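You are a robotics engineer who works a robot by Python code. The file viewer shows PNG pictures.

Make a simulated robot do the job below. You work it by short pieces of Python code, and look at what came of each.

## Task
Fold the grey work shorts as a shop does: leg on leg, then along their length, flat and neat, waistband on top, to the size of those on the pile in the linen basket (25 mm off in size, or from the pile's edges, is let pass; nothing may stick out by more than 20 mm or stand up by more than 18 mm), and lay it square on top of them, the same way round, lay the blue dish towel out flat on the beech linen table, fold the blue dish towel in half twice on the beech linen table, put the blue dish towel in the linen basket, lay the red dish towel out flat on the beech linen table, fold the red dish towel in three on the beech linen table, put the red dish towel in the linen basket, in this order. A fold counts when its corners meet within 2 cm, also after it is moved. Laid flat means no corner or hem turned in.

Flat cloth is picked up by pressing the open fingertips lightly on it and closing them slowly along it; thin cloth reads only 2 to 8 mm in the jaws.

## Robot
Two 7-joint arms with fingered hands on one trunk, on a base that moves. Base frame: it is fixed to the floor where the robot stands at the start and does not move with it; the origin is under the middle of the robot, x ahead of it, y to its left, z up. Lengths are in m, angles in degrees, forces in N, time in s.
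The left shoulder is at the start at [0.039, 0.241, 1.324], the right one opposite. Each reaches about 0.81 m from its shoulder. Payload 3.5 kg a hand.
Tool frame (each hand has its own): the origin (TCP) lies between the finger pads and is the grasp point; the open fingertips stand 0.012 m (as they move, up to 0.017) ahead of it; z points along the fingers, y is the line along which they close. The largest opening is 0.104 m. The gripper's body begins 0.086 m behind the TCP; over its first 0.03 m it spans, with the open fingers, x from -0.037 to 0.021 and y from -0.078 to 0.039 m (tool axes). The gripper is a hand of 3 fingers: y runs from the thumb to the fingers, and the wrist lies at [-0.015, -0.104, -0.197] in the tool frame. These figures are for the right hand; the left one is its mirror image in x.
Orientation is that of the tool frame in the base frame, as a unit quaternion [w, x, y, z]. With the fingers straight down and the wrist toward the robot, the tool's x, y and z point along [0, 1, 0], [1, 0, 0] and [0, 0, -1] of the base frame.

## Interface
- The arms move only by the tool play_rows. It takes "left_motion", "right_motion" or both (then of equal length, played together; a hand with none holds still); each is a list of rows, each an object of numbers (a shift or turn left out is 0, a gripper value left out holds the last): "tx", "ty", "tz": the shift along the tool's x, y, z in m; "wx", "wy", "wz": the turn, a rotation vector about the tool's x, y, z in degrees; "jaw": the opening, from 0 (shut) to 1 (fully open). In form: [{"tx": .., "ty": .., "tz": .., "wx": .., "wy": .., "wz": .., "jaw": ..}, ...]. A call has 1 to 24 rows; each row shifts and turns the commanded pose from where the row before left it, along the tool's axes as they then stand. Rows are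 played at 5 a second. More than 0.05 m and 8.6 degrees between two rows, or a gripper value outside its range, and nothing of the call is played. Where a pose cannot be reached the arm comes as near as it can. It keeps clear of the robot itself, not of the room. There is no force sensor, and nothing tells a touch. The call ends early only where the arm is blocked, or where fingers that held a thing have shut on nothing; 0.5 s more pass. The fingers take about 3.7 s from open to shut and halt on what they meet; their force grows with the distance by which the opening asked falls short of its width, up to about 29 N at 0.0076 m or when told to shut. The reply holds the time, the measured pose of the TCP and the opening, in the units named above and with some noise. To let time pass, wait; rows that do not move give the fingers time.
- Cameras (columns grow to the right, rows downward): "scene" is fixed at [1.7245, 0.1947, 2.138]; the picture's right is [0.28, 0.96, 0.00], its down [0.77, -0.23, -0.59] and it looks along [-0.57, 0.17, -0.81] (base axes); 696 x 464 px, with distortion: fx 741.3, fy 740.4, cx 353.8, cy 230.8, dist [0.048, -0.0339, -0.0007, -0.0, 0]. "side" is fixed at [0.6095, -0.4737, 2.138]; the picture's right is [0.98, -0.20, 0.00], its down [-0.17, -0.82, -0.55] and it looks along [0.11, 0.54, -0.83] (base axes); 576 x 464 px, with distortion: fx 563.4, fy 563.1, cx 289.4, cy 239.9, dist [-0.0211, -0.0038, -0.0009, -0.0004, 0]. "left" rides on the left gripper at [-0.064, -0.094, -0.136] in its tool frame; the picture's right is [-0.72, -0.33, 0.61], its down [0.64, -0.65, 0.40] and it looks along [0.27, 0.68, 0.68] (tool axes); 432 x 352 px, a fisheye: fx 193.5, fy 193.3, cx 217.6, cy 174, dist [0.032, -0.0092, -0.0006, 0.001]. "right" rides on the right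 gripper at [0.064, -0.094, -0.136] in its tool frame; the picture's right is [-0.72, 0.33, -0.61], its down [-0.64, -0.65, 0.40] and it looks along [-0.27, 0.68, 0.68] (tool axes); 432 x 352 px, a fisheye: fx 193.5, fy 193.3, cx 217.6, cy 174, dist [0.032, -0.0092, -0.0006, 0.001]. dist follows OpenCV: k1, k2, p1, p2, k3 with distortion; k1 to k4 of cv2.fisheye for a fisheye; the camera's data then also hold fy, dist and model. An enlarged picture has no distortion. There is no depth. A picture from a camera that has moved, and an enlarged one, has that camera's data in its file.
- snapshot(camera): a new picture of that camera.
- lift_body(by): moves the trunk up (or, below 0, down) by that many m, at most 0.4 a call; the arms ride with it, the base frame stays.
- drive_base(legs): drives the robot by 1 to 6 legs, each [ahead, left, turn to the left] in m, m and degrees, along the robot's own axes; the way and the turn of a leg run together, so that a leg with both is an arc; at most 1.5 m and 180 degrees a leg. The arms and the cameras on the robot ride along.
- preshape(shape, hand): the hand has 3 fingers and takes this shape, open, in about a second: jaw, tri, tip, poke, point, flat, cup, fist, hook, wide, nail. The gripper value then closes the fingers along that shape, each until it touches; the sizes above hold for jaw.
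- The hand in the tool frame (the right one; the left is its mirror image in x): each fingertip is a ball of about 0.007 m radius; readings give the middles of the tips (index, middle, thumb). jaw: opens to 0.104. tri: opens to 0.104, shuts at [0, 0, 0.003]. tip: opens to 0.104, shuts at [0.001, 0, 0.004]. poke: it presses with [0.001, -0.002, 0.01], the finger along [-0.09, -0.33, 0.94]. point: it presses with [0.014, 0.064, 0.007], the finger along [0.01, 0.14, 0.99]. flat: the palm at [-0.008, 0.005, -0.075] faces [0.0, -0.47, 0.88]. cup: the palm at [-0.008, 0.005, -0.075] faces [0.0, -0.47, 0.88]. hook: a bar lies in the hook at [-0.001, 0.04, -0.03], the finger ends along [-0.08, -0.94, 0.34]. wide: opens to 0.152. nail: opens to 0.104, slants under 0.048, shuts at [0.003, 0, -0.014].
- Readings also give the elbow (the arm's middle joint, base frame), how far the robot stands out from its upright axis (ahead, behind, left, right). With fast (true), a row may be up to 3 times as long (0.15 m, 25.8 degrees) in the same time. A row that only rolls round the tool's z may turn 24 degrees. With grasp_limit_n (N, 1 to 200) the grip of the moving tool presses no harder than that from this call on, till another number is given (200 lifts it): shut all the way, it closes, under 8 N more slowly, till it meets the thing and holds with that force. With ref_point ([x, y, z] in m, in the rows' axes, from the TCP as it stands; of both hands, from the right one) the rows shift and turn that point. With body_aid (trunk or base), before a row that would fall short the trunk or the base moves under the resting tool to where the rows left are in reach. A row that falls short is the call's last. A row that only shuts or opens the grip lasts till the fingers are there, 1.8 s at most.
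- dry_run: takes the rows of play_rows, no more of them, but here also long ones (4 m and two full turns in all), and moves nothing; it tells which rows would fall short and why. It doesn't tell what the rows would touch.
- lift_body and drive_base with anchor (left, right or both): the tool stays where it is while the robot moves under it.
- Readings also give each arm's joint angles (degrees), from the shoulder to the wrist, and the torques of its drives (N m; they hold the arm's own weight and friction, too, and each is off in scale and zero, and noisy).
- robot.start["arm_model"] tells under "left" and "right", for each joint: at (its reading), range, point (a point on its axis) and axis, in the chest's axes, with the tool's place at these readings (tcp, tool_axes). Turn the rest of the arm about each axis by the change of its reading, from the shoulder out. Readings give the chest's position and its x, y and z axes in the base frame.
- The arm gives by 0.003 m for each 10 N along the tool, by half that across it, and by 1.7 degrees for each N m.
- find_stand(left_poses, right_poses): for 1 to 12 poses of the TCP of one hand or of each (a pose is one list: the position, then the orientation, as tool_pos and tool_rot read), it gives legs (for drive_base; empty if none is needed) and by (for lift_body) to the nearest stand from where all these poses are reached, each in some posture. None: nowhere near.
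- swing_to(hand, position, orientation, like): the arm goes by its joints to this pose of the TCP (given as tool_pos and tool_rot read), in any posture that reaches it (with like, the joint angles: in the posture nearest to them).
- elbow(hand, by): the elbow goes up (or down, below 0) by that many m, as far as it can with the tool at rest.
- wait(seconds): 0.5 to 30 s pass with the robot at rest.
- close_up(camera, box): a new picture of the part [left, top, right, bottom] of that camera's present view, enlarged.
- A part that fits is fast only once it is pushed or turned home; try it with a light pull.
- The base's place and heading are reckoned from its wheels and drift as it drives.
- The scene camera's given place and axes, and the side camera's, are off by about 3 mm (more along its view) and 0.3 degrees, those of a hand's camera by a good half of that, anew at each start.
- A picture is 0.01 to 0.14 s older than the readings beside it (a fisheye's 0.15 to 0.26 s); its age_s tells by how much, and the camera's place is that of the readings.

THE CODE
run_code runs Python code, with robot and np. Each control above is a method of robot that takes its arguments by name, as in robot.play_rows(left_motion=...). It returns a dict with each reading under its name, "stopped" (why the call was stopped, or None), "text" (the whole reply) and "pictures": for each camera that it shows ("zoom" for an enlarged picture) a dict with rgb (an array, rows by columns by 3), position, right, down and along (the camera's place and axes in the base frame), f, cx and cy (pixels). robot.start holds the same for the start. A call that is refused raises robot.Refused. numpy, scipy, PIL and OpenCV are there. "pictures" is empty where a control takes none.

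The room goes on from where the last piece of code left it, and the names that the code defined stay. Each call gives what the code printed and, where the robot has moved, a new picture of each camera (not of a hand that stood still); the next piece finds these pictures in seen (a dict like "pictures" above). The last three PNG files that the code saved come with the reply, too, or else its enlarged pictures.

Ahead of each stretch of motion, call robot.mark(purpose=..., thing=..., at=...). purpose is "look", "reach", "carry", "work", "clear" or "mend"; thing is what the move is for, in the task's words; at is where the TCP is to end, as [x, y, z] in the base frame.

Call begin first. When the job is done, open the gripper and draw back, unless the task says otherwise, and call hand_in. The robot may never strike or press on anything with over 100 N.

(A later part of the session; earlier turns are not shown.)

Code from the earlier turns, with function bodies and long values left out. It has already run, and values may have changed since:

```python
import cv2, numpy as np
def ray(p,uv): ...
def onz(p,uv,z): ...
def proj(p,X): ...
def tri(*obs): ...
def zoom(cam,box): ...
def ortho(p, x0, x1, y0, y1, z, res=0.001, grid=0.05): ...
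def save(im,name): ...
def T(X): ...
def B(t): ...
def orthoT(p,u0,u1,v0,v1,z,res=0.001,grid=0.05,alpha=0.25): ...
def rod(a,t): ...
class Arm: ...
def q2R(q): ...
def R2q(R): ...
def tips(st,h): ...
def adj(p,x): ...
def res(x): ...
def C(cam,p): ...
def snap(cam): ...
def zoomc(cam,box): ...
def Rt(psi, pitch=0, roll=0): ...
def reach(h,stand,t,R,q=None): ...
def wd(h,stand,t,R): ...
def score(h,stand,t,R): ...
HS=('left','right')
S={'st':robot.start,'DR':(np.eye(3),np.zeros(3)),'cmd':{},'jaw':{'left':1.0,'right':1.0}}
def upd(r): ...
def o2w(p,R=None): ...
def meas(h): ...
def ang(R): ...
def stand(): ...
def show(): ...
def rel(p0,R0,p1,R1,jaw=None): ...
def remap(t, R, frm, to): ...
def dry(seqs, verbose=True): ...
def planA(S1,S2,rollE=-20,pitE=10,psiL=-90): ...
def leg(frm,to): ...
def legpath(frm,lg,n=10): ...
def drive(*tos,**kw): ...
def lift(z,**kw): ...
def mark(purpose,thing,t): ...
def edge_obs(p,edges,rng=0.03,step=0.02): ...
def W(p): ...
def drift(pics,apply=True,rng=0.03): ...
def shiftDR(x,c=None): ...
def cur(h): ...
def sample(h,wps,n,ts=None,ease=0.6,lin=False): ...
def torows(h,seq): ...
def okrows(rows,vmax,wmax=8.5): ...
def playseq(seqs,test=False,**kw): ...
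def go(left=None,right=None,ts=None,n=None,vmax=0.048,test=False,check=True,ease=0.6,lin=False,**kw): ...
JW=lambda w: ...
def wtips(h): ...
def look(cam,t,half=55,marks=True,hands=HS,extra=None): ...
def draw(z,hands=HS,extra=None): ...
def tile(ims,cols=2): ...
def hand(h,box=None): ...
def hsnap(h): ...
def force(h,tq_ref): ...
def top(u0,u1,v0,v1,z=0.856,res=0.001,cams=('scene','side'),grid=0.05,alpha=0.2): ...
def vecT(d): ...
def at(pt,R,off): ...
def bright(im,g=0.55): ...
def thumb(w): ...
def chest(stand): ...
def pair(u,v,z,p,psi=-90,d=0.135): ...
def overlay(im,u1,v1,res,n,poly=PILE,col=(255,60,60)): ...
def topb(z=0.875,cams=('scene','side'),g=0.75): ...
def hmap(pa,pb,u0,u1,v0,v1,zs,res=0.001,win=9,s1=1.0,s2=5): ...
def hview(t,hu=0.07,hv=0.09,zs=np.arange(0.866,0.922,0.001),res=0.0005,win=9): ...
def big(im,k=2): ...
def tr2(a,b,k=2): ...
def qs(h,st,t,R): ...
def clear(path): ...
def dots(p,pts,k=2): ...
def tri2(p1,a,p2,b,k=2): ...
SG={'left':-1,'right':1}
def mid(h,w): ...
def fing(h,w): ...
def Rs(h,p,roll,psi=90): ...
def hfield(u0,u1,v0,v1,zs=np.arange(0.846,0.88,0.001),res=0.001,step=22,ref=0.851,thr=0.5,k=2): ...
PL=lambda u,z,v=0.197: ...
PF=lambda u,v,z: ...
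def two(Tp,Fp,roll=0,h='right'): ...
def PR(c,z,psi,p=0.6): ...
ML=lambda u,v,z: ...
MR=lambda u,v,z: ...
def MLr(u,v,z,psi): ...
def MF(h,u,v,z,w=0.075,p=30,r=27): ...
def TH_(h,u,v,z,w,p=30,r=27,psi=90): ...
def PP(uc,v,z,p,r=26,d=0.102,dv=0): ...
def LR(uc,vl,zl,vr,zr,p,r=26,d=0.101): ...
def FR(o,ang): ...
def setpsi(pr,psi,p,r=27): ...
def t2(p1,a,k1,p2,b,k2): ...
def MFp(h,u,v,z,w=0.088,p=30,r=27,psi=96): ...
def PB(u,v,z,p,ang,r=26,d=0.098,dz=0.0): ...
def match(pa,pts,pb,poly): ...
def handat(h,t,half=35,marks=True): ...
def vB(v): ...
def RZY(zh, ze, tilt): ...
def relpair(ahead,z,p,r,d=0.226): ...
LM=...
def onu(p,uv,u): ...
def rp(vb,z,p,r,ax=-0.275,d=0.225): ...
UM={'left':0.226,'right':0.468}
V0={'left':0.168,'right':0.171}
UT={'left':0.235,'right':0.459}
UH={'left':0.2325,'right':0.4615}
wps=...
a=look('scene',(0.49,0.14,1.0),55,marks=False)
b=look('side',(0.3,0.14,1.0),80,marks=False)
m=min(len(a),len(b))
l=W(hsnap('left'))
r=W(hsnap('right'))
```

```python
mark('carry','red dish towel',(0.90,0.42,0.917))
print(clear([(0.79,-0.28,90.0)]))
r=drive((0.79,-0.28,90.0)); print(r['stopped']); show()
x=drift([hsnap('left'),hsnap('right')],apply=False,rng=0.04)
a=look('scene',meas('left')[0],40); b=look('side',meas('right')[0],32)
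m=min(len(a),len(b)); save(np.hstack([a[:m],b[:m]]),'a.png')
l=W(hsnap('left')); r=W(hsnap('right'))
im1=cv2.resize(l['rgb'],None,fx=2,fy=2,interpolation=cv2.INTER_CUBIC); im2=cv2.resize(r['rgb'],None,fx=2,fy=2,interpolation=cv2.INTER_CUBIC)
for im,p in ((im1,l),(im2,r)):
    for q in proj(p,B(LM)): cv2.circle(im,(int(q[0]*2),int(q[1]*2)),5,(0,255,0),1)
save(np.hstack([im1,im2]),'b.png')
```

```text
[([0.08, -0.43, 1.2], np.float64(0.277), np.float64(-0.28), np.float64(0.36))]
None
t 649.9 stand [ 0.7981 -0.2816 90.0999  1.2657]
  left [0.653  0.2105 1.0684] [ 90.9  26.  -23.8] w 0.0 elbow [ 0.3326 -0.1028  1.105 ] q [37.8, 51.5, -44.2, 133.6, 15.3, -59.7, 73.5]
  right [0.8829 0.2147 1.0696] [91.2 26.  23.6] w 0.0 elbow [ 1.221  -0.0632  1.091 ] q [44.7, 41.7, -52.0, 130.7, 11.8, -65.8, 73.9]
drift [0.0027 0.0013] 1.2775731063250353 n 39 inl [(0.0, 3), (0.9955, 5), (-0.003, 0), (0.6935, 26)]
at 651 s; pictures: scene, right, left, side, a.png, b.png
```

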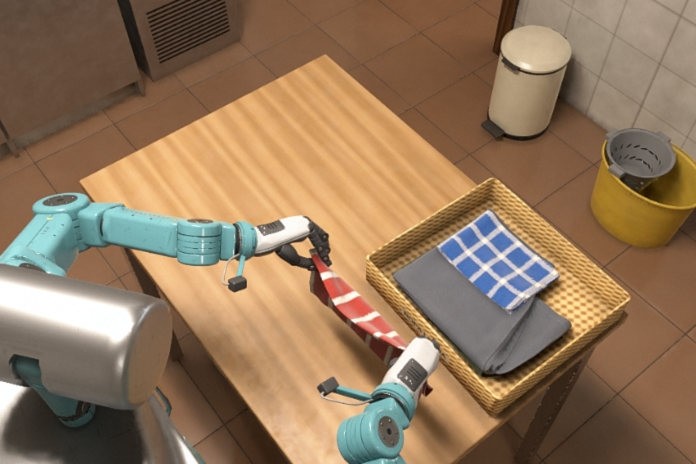

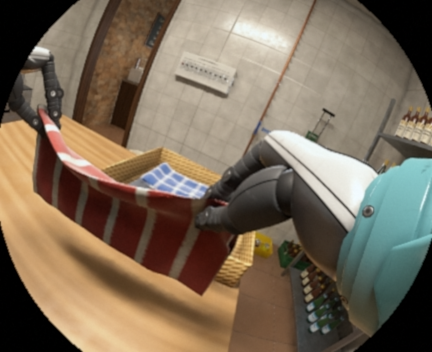

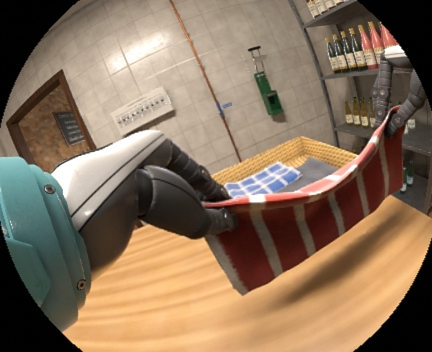

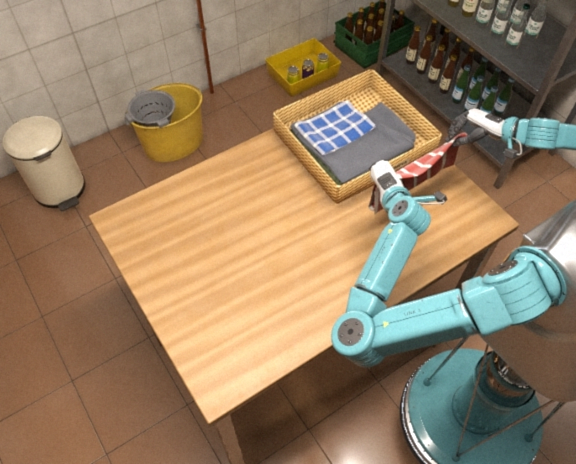

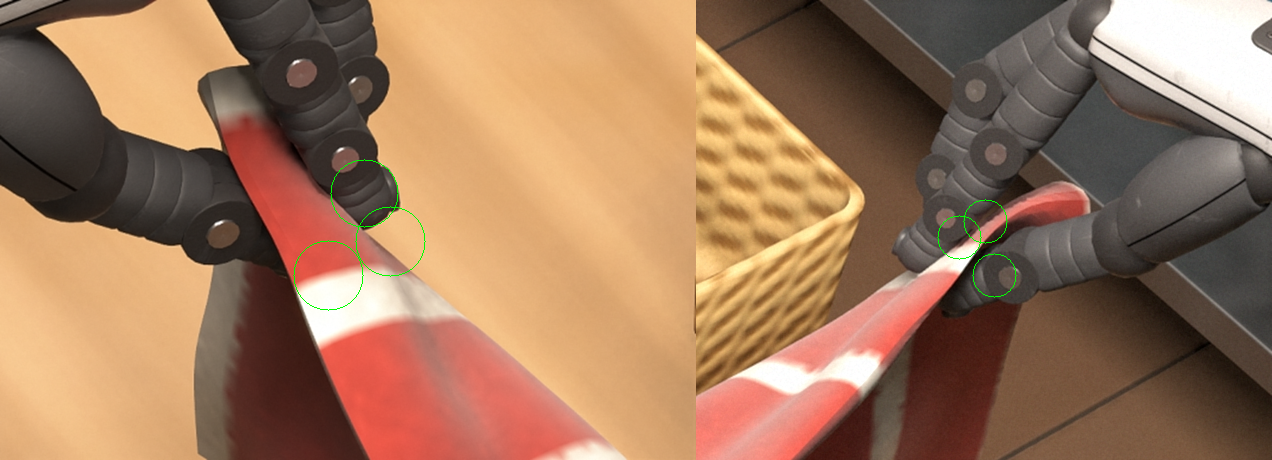

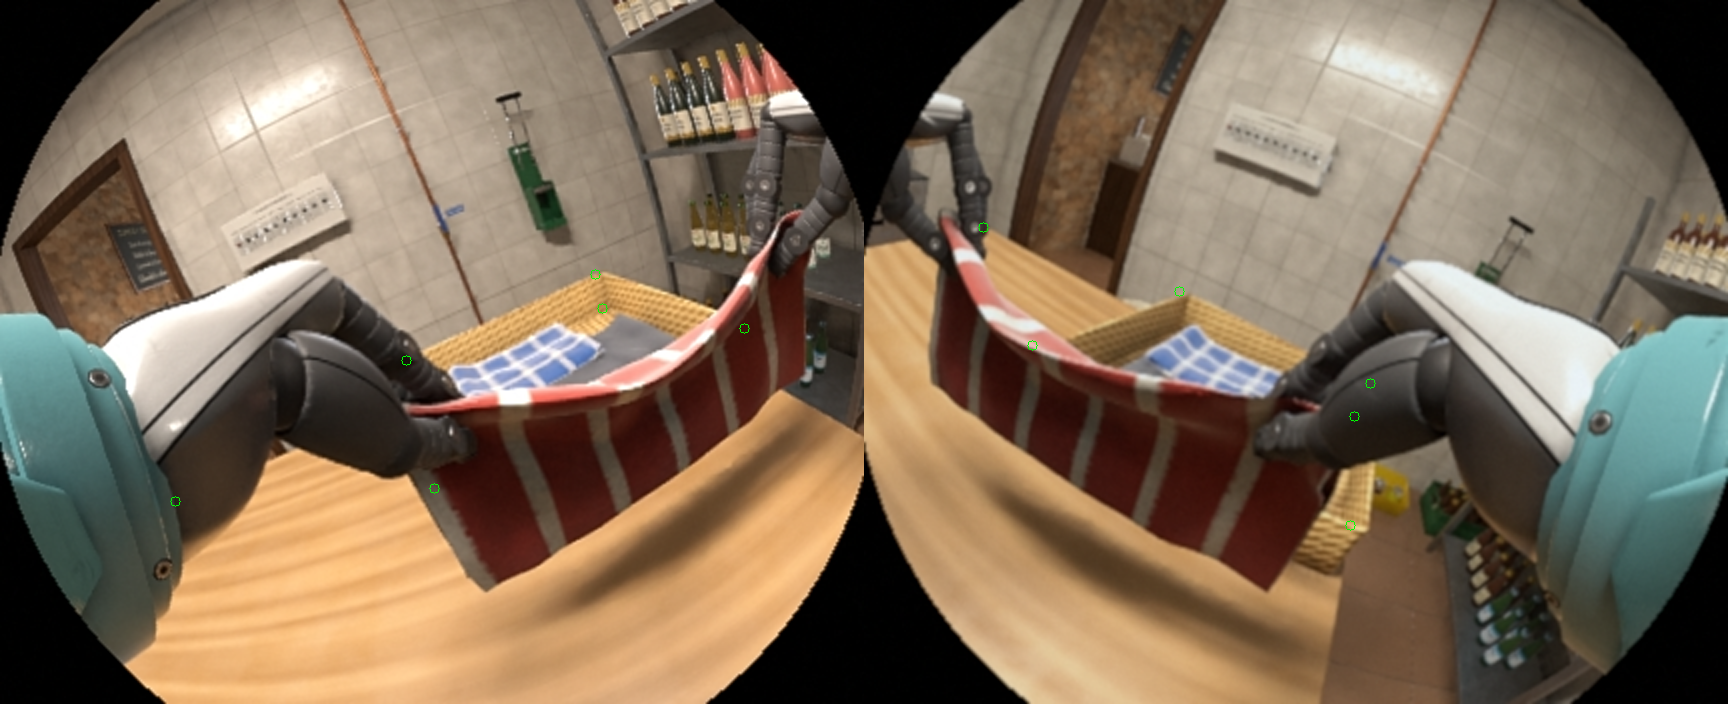

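```python
shiftDR(x); S['cmd']={}
w=[PP(0.775,0.34,1.082,30,23,0.229),PP(0.791,0.512,1.035,37,21,0.229)]
go(left=[x_[0] for x_ in w],right=[x_[1] for x_ in w],ts=[5,11],n=12,ease=1.0)
show()
a=look('scene',(0.79,0.5,0.95),120); b=look('side',(0.79,0.5,0.95),85)
m=min(len(a),len(b)); save(np.hstack([a[:m],b[:m]]),'a.png')
l=W(hsnap('left')); r=W(hsnap('right'))
im1=cv2.resize(l['rgb'],None,fx=2,fy=2,interpolation=cv2.INTER_CUBIC); im2=cv2.resize(r['rgb'],None,fx=2,fy=2,interpolation=cv2.INTER_CUBIC)
for im,p in ((im1,l),(im2,r)):
    for q in proj(p,B(LM)): cv2.circle(im,(int(q[0]*2),int(q[1]*2)),5,(0,255,0),1)
save(np.hstack([im1,im2]),'b.png')
```

```text
dry: 12 rows ok
t 654.1 stand [ 0.8011 -0.2803 91.3775  1.2656]
  left [0.678  0.512  1.0357] [ 90.2  37.1 -21.4] w 0.0 elbow [0.5338 0.0542 1.176 ] q [76.7, 8.7, -77.1, 28.5, 49.9, -2.5, 40.2]
  right [0.9059 0.512  1.0345] [89.9 37.1 21.1] w 0.0 elbow [1.0732 0.0568 1.155 ] q [70.9, 12.5, -61.7, 38.0, 25.3, -9.7, 50.9]
at 655 s; pictures: scene, right, left, side, a.png, b.png
```

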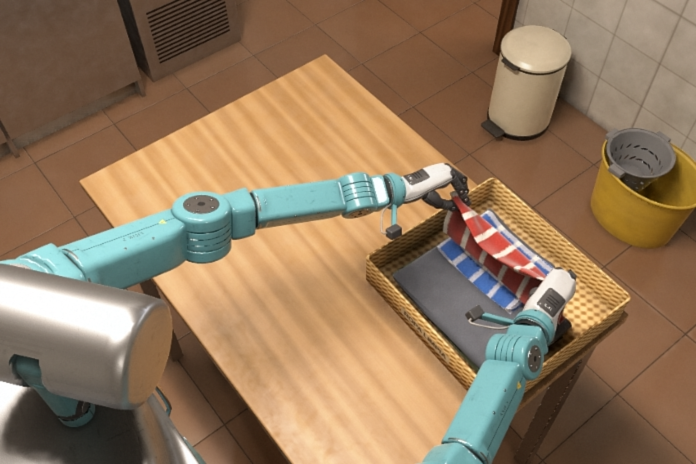

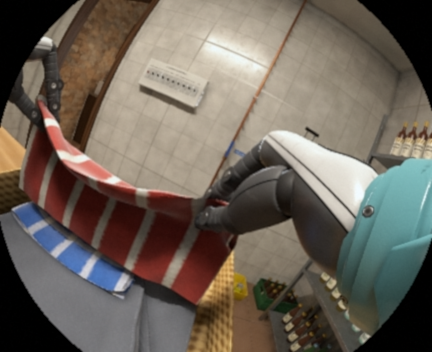

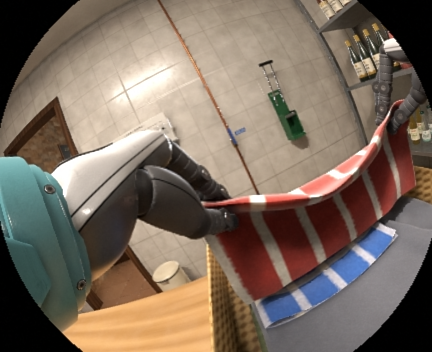

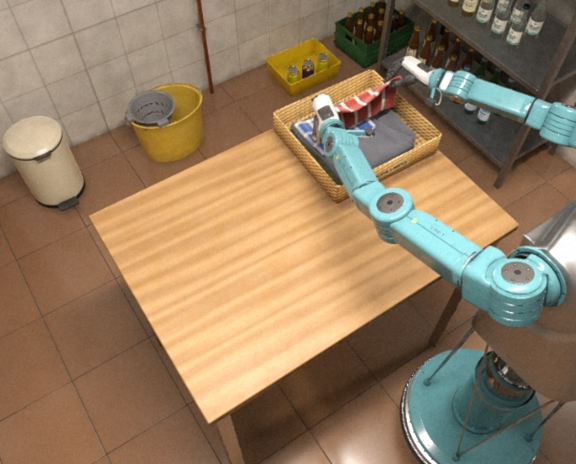

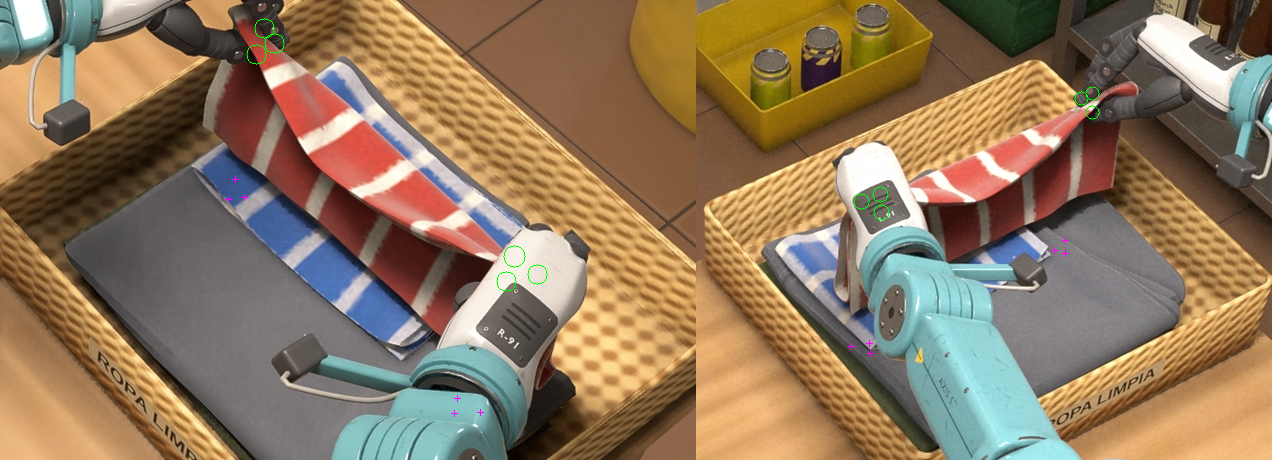

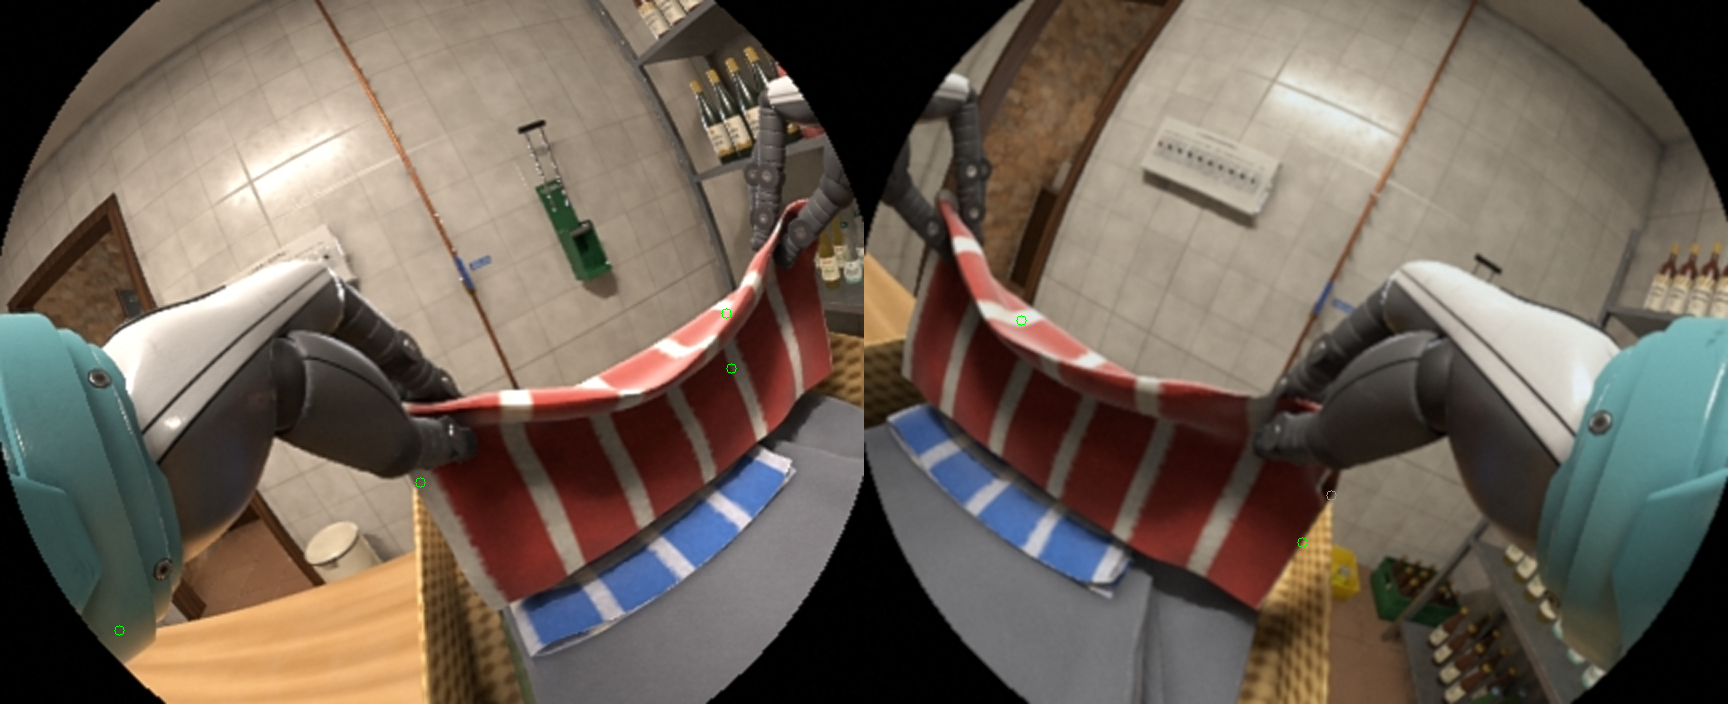

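```python
zA,zS=S['zscene'],S['zside']
print('L',t2(zA,(204,124),1,l,(500,609),2))
print('R',t2(zS,(417,187),1,r,(393,609),2))
print('mid',t2(l,(645,528),2,r,(997-864,455),2))
b=look('side',(0.645,0.52,0.96),25,marks=False); a=look('scene',(0.94,0.52,0.96),35,marks=False)
m=min(len(a),len(b)); save(np.hstack([b[:m],a[:m]]),'a.png')
```

```text
L (array([0.6547, 0.4944, 0.9311]), [0.0007, 0.0007])
R (array([0.9398, 0.5003, 0.9292]), [0.0025, 0.0025])
mid (array([0.7512, 0.5162, 0.9131]), [0.0025, 0.0025])
at 655 s; pictures: a.png
```

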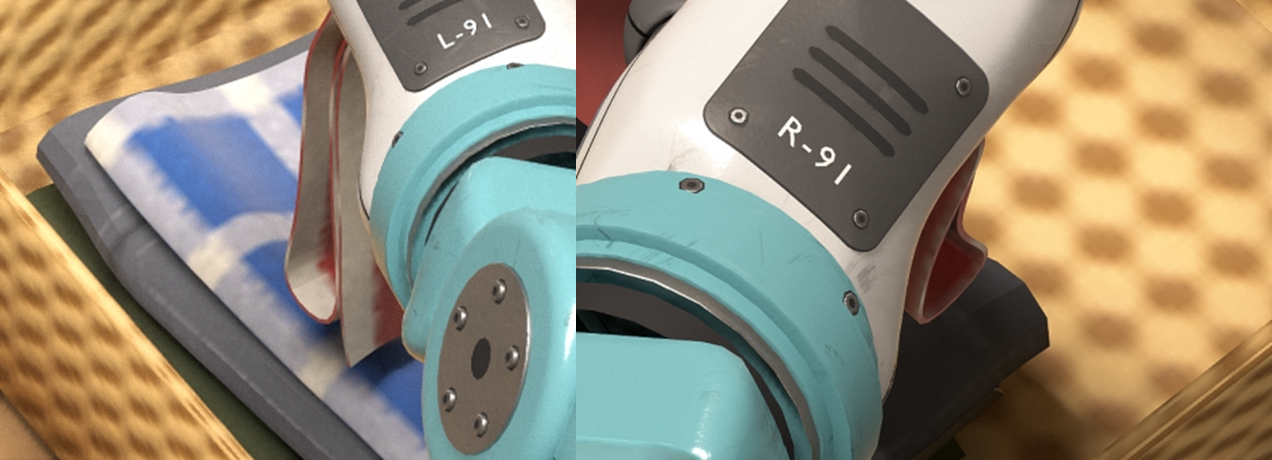

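```python
w=[PP(0.791,0.528,1.022,41,21,0.229),PP(0.791,0.522,1.003,40,21,0.229),PP(0.791,0.494,0.991,34,20,0.229),PP(0.791,0.464,0.964,27,19,0.229),PP(0.791,0.440,0.940,20,17,0.229)]
go(left=[x_[0] for x_ in w],right=[x_[1] for x_ in w],ts=[3,5,9,13,17],n=17,ease=0.5)
show()
b=look('side',(0.645,0.48,0.91),32,marks=False); a=look('scene',(0.935,0.48,0.90),45,marks=False)
m=min(len(a),len(b)); save(np.hstack([b[:m],a[:m]]),'a.png')
save(top(0.6,1.0,0.31,0.68,z=0.898,res=0.0006),'b.png')
```

```text
dry: 17 rows left hand would fall short: row 1, 2, 3 (row 1: the arm is stretched; short by 0.004 m and 0.0 degrees; another posture of the arm reaches the last pose; with body_aid the robot looks for a place from which the rows are in reach)
right hand would fall short: row 4 (row 4: the arm is stretched; short by 0.005 m and 0.0 degrees; another posture of the arm reaches the last pose; with body_aid the robot looks for a place from which the rows are in reach)
left fingertips at the last pose, as now bent (base frame): [[1.045, 0.529, 0.939], [1.028, 0.527, 0.935], [1.042, 0.515, 0.934]]
right fingertips at the last pose, as now bent (base frame): [[1.252, 0.581, 0.939], [1.268, 0.588, 0.934], [1.261, 0.571, 0.932]]
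Traceback (most recent call last):
  File "code295", line 2, in <module>
    go(left=[x_[0] for x_ in w],right=[x_[1] for x_ in w],ts=[3,5,9,13,17],n=17,ease=0.5)
    ~~^^^^^^^^^^^^^^^^^^^^^^^^^^^^^^^^^^^^^^^^^^^^^^^^^^^^^^^^^^^^^^^^^^^^^^^^^^^^^^^^^^^
  File "code17", line 49, in go
    if not ok: raise Exception('out of reach')
               ^^^^^^^^^^^^^^^^^^^^^^^^^^^^^^^
Exception: out of reach
at 655 s; pictures: scene, side
```

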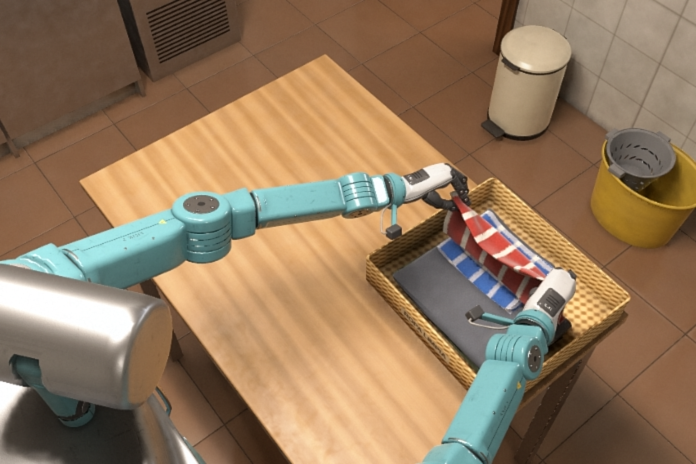

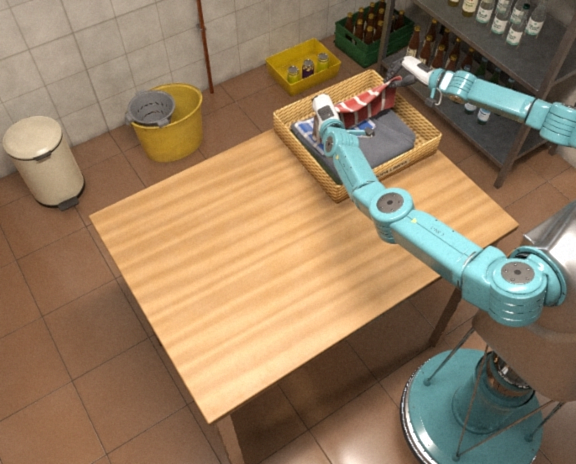

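```python
r=lift(1.175,anchor='both'); print(r['stopped']); show()
print(go(left=[x_[0] for x_ in w],right=[x_[1] for x_ in w],ts=[3,5,9,13,17],n=17,ease=0.5,test=True))
```

```text
None
t 657.0 stand [ 0.801  -0.2803 91.3775  1.1754]
  left [0.6772 0.5123 1.037 ] [ 90.2  37.1 -21.3] w 0.0 elbow [0.4776 0.0685 1.082 ] q [77.9, 18.6, -56.8, 58.0, 31.0, -26.4, 45.7]
  right [0.9059 0.5126 1.0364] [89.8 37.2 21. ] w 0.0 elbow [1.124  0.0779 1.084 ] q [78.2, 22.4, -60.1, 62.4, 25.5, -28.2, 55.0]
dry: 17 rows ok
True
at 657 s; pictures: scene, side
```

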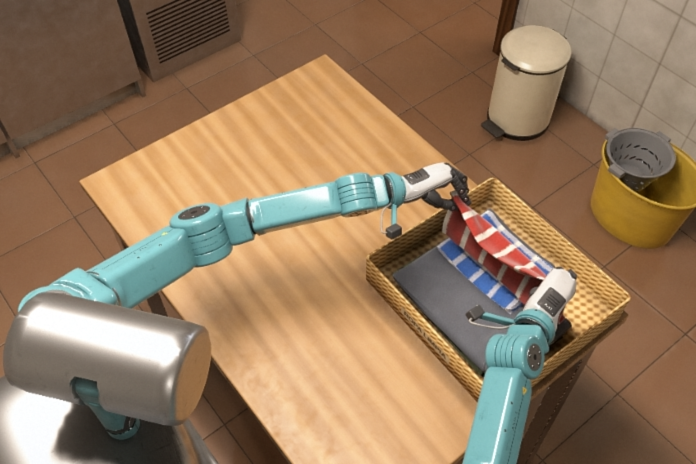

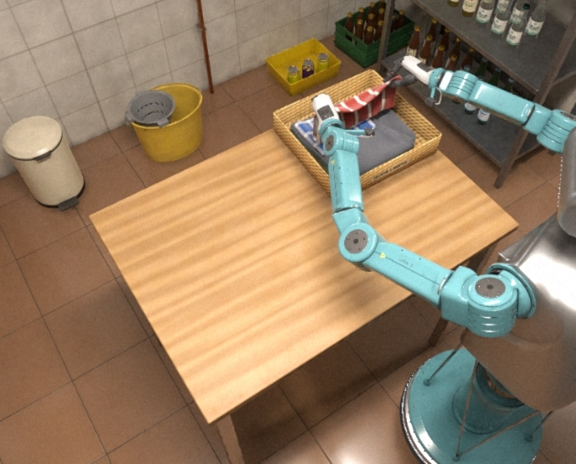

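```python
go(left=[x_[0] for x_ in w],right=[x_[1] for x_ in w],ts=[3,5,9,13,17],n=17,ease=0.5,check=False)
show()
b=look('side',(0.645,0.48,0.91),32,marks=False); a=look('scene',(0.935,0.48,0.90),45,marks=False)
m=min(len(a),len(b)); save(np.hstack([b[:m],a[:m]]),'a.png')
save(top(0.6,1.0,0.31,0.68,z=0.898,res=0.0006),'b.png')
```

```text
t 661.3 stand [ 0.8011 -0.2803 91.3775  1.1753]
  left [0.6763 0.44   0.9389] [ 89.7  20.1 -16.7] w 0.0 elbow [0.4559 0.0442 1.043 ] q [68.8, 23.0, -55.8, 73.1, 30.9, -46.0, 48.7]
  right [0.9063 0.4393 0.9387] [90.3 19.8 16.8] w 0.0 elbow [1.1462 0.0557 1.051 ] q [70.3, 26.7, -60.2, 76.4, 30.0, -46.7, 55.6]
at 661 s; pictures: scene, right, left, side, a.png, b.png
```

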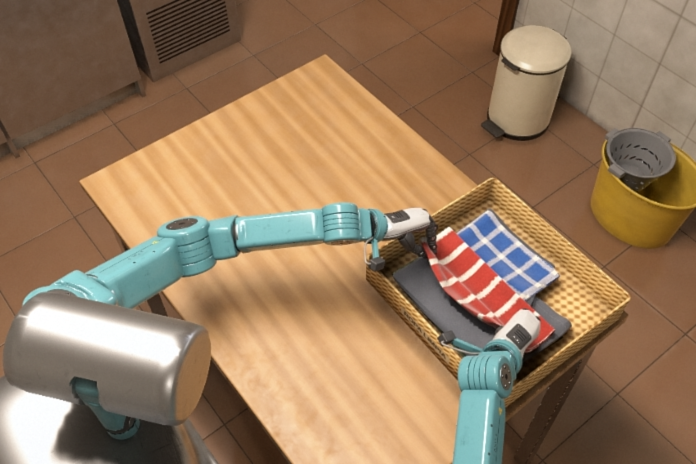

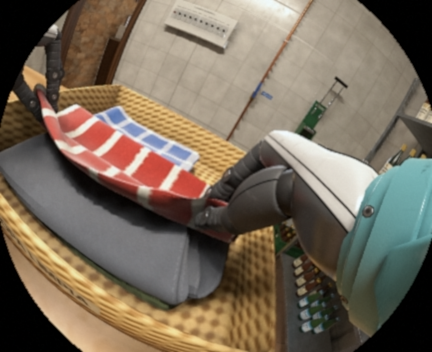

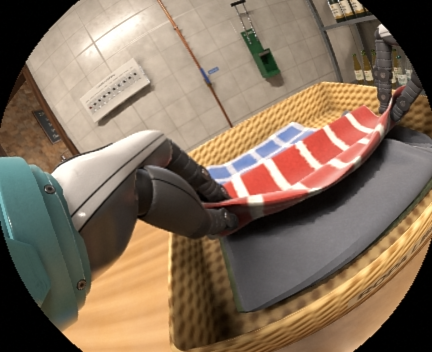

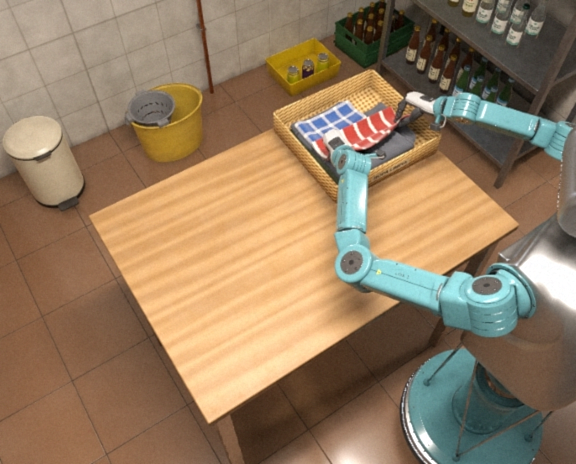

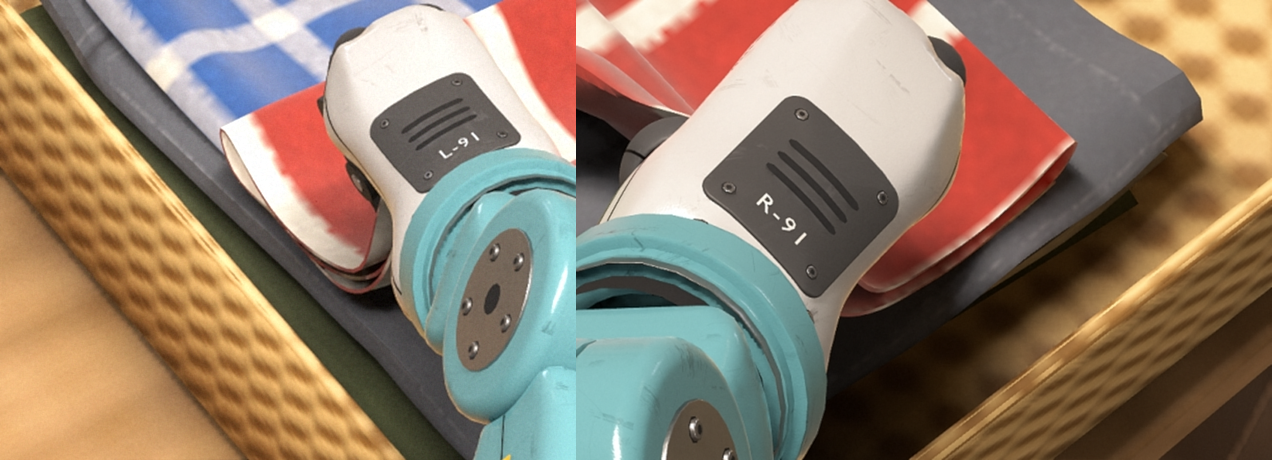

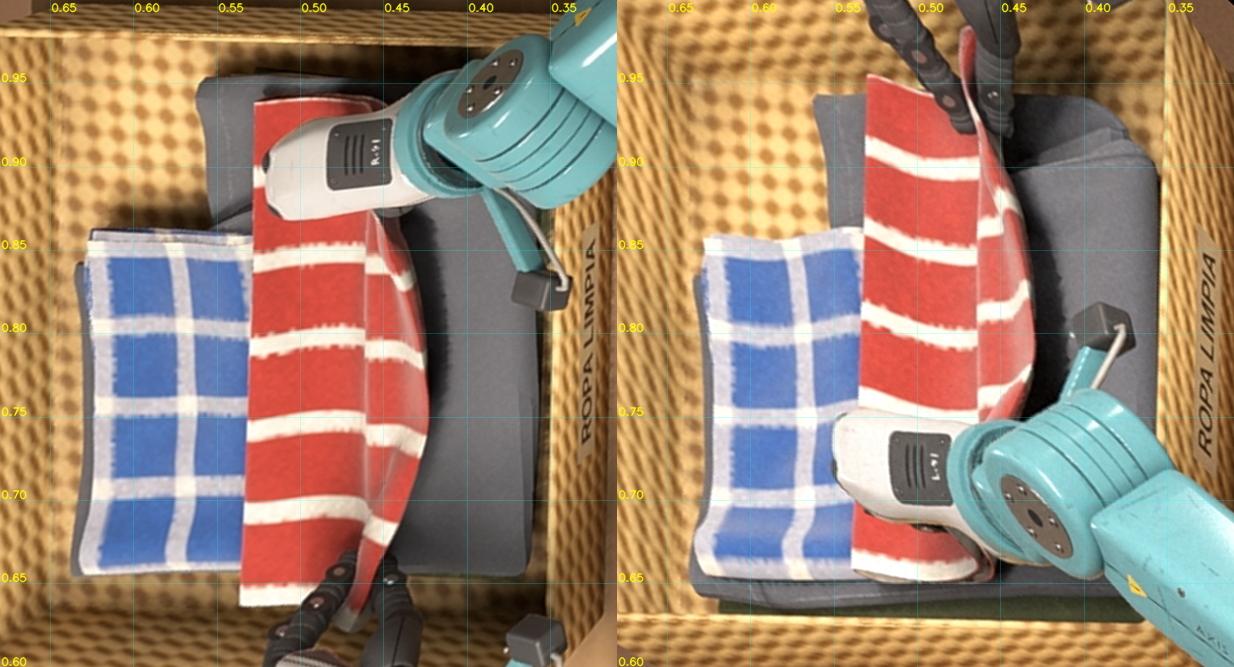

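```python
w=[PP(0.791,0.429,0.927,14,16,0.230),PP(0.791,0.421,0.914,10,15,0.231)]
go(left=[x_[0] for x_ in w],right=[x_[1] for x_ in w],ts=[1,2],n=5,ease=0.7)
show()
b=look('side',(0.645,0.49,0.91),20,marks=False); zS=S['zside']; a=look('scene',(0.94,0.50,0.90),28,marks=False); zA=S['zscene']
m=min(len(a),len(b)); save(np.hstack([b[:m],a[:m]]),'a.png')
a=handat('right',(0.905,0.40,0.91),70); b=handat('left',(0.677,0.40,0.91),70)
save(np.hstack([b,a]),'b.png')
a=look('scene',(0.68,0.40,0.92),50); b=look('side',(0.9,0.40,0.92),40)
m=min(len(a),len(b)); save(np.hstack([a[:m],b[:m]]),'c.png')
```

```text
dry: 5 rows ok
t 662.8 stand [ 0.801  -0.2803 91.3775  1.175 ]
  left [0.6753 0.421  0.9128] [ 90.1  10.1 -14.6] w 0.0 elbow [0.4608 0.0512 1.051 ] q [71.2, 22.1, -58.7, 70.5, 38.3, -53.7, 46.9]
  right [0.9062 0.42   0.9129] [90.2  9.7 14.9] w 0.0 elbow [1.1397 0.0626 1.06  ] q [72.8, 25.7, -63.2, 73.9, 38.9, -53.7, 52.8]
at 663 s; pictures: scene, right, left, side, a.png, b.png, c.png
```

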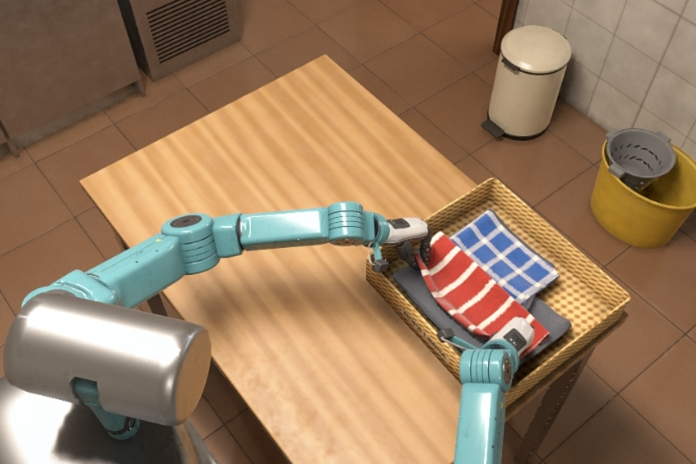

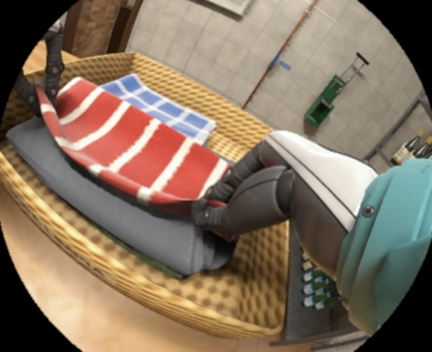

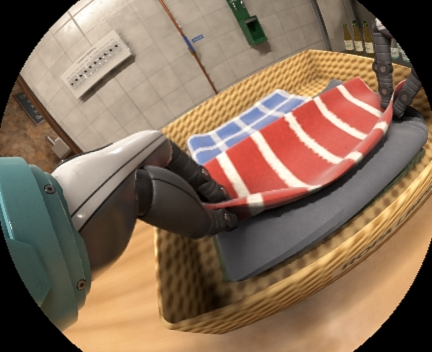

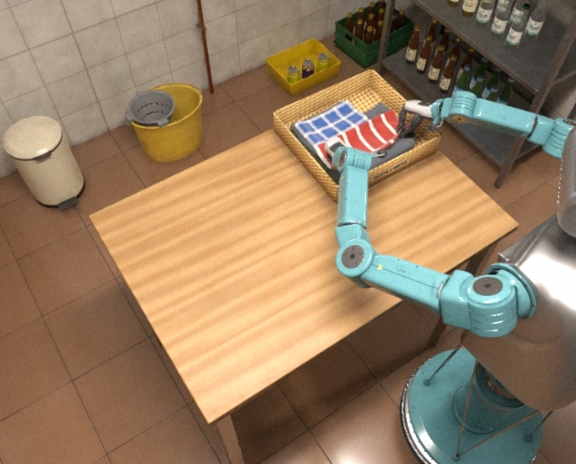

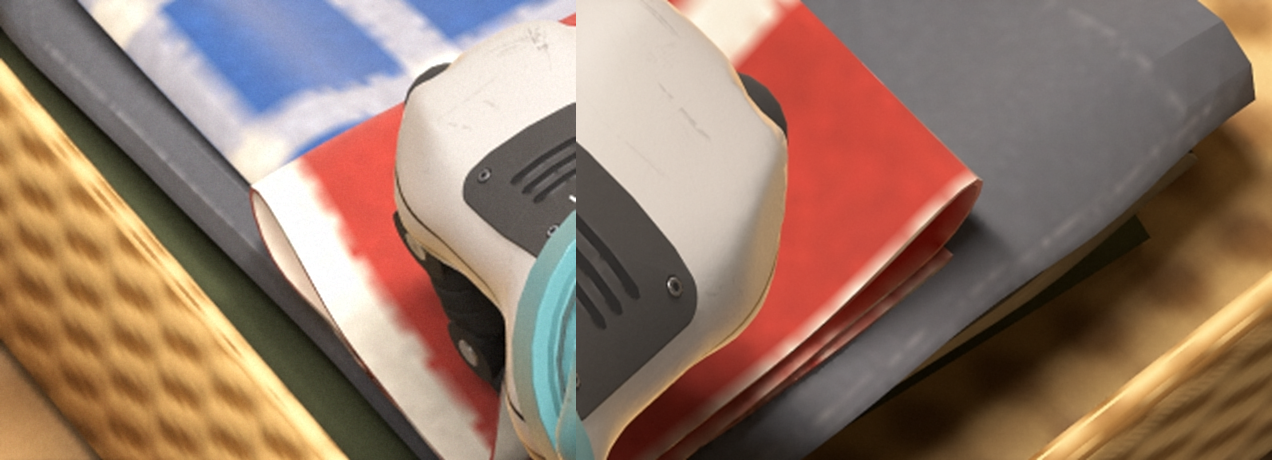

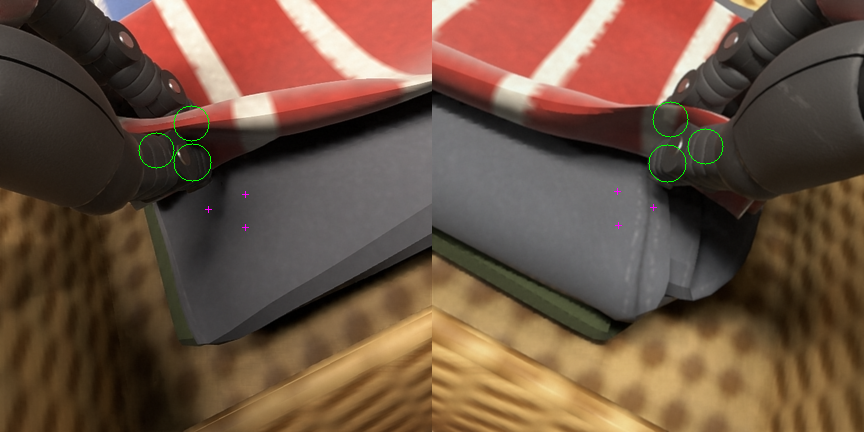

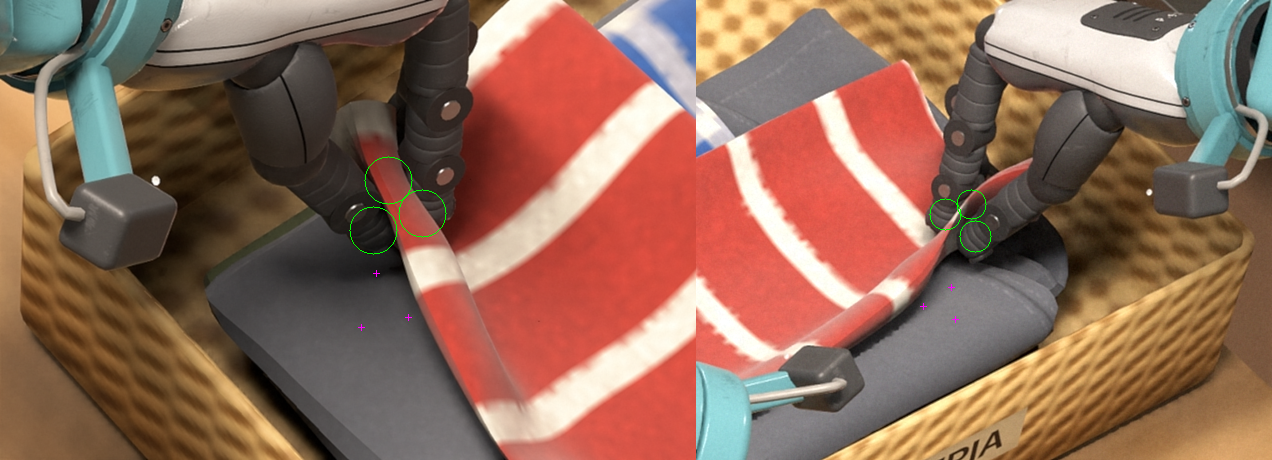

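```python
pv,e=t2(zA,(404,180),1,S['zside'],(209,61),1); print('vertex',pv,e)
for u in (0.934,0.938,0.942,0.946):
    q=onu(zA,(375,252),u); print(u,q,np.linalg.norm(q-pv))
print('shorts corner',t2(zA,(1252-576,66),1,S['zside'],(822-696,9),1))
pl,e=t2(zS,(252,186),1,look('scene',(0.645,0.51,0.91),25,marks=False) is None or S['zscene'],(348,230),1)
im=look('scene',(0.645,0.51,0.91),25,marks=False); save(im,'a.png')
```

```text
vertex [0.9418 0.5053 0.912 ] [0.0008, 0.0008]
0.934 [0.934  0.5253 0.8561] 0.05986755127359121
0.938 [0.938  0.5158 0.873 ] 0.04057426941396802
0.942 [0.942  0.5063 0.8899] 0.022137019924688254
0.946 [0.946  0.4968 0.9067] 0.010744888715222096
shorts corner (array([0.9488, 0.5656, 0.8907]), [0.0, 0.0])
at 663 s; pictures: a.png
```

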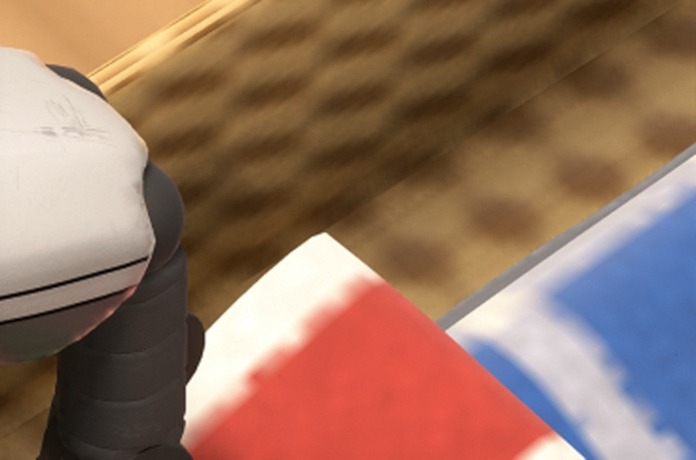

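```python
wa=[PP(0.791,0.432,0.96,15,18,0.230),PP(0.791,0.418,1.022,18,20,0.230),PP(0.791,0.386,1.026,18,20,0.230)]
wb=[PP(0.791,0.392,1.000,16,20,0.230),PP(0.791,0.420,0.985,14,19,0.230),PP(0.791,0.457,0.957,12,17,0.230),PP(0.791,0.492,0.925,10,15,0.231)]
print(go(left=[x_[0] for x_ in wa+wb],right=[x_[1] for x_ in wa+wb],n=24,test=True))
rel_={h:[TH_(h,(0.6765 if h=='left' else 0.9055),0.484+dv,z_,w_,p_,r_) for dv,z_,w_,p_,r_ in ((0.002,0.92,0.014,12,15),(0.005,0.918,0.03,19,16),(0.011,0.916,0.048,26,17),(0.021,0.915,0.06,31,18),(0.010,0.95,0.068,28,20))] for h in HS}
print(go(left=[wb[-1][0]]+rel_['left'],right=[wb[-1][1]]+rel_['right'],n=24,test=True))
```

```text
dry: 24 rows ok
True
dry: 24 rows ok
True
at 663 s; pictures: scene, side
```

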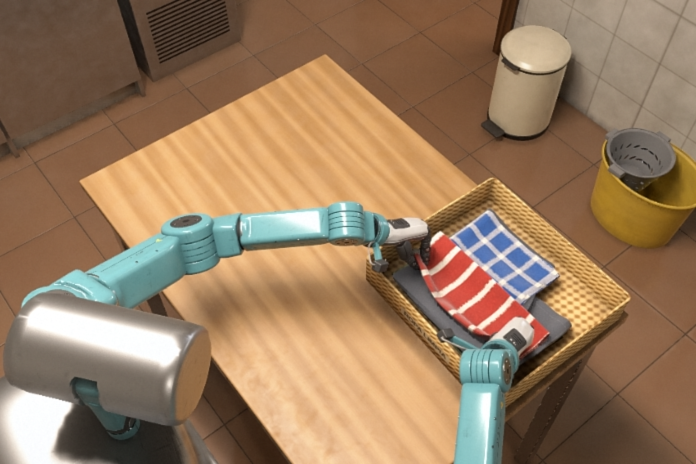

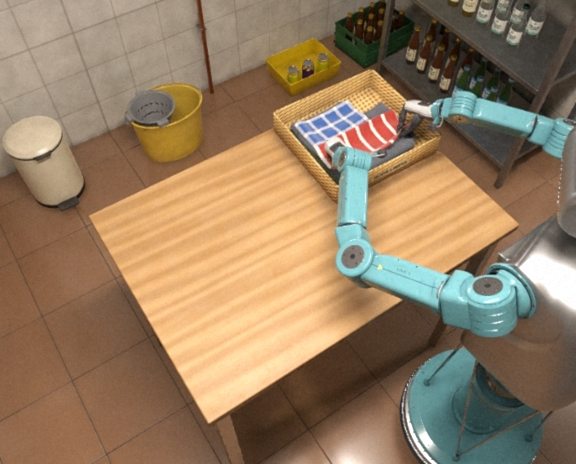

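```python
mark('mend','red dish towel',(0.906,0.492,0.925))
go(left=[x_[0] for x_ in wa],right=[x_[1] for x_ in wa],ts=[4,9,12],n=12,ease=0.9)
show()
b=look('side',(0.645,0.39,0.95),32,marks=False); zS=S['zside']; a=look('scene',(0.79,0.39,0.93),110,marks=False); zA=S['zscene']
m=min(len(a),len(b)); save(np.hstack([b[:m],a[:m]]),'a.png')
l=W(hsnap('left')); r=W(hsnap('right'))
save(np.hstack([cv2.resize(l['rgb'],None,fx=2,fy=2,interpolation=cv2.INTER_CUBIC),cv2.resize(r['rgb'],None,fx=2,fy=2,interpolation=cv2.INTER_CUBIC)]),'b.png')
```

```text
dry: 12 rows ok
t 665.6 stand [ 0.801  -0.2803 91.3775  1.1748]
  left [0.6761 0.3849 1.0243] [ 89.6  18.2 -19.7] w 0.0 elbow [0.4149 0.0371 1.069 ] q [72.8, 31.3, -53.2, 92.9, 38.5, -60.9, 54.0]
  right [0.9064 0.3853 1.0245] [90.1 18.  19.9] w 0.0 elbow [1.185 0.05  1.08 ] q [75.1, 34.8, -57.4, 95.5, 38.2, -60.8, 60.1]
at 667 s; pictures: scene, right, left, side, a.png, b.png
```

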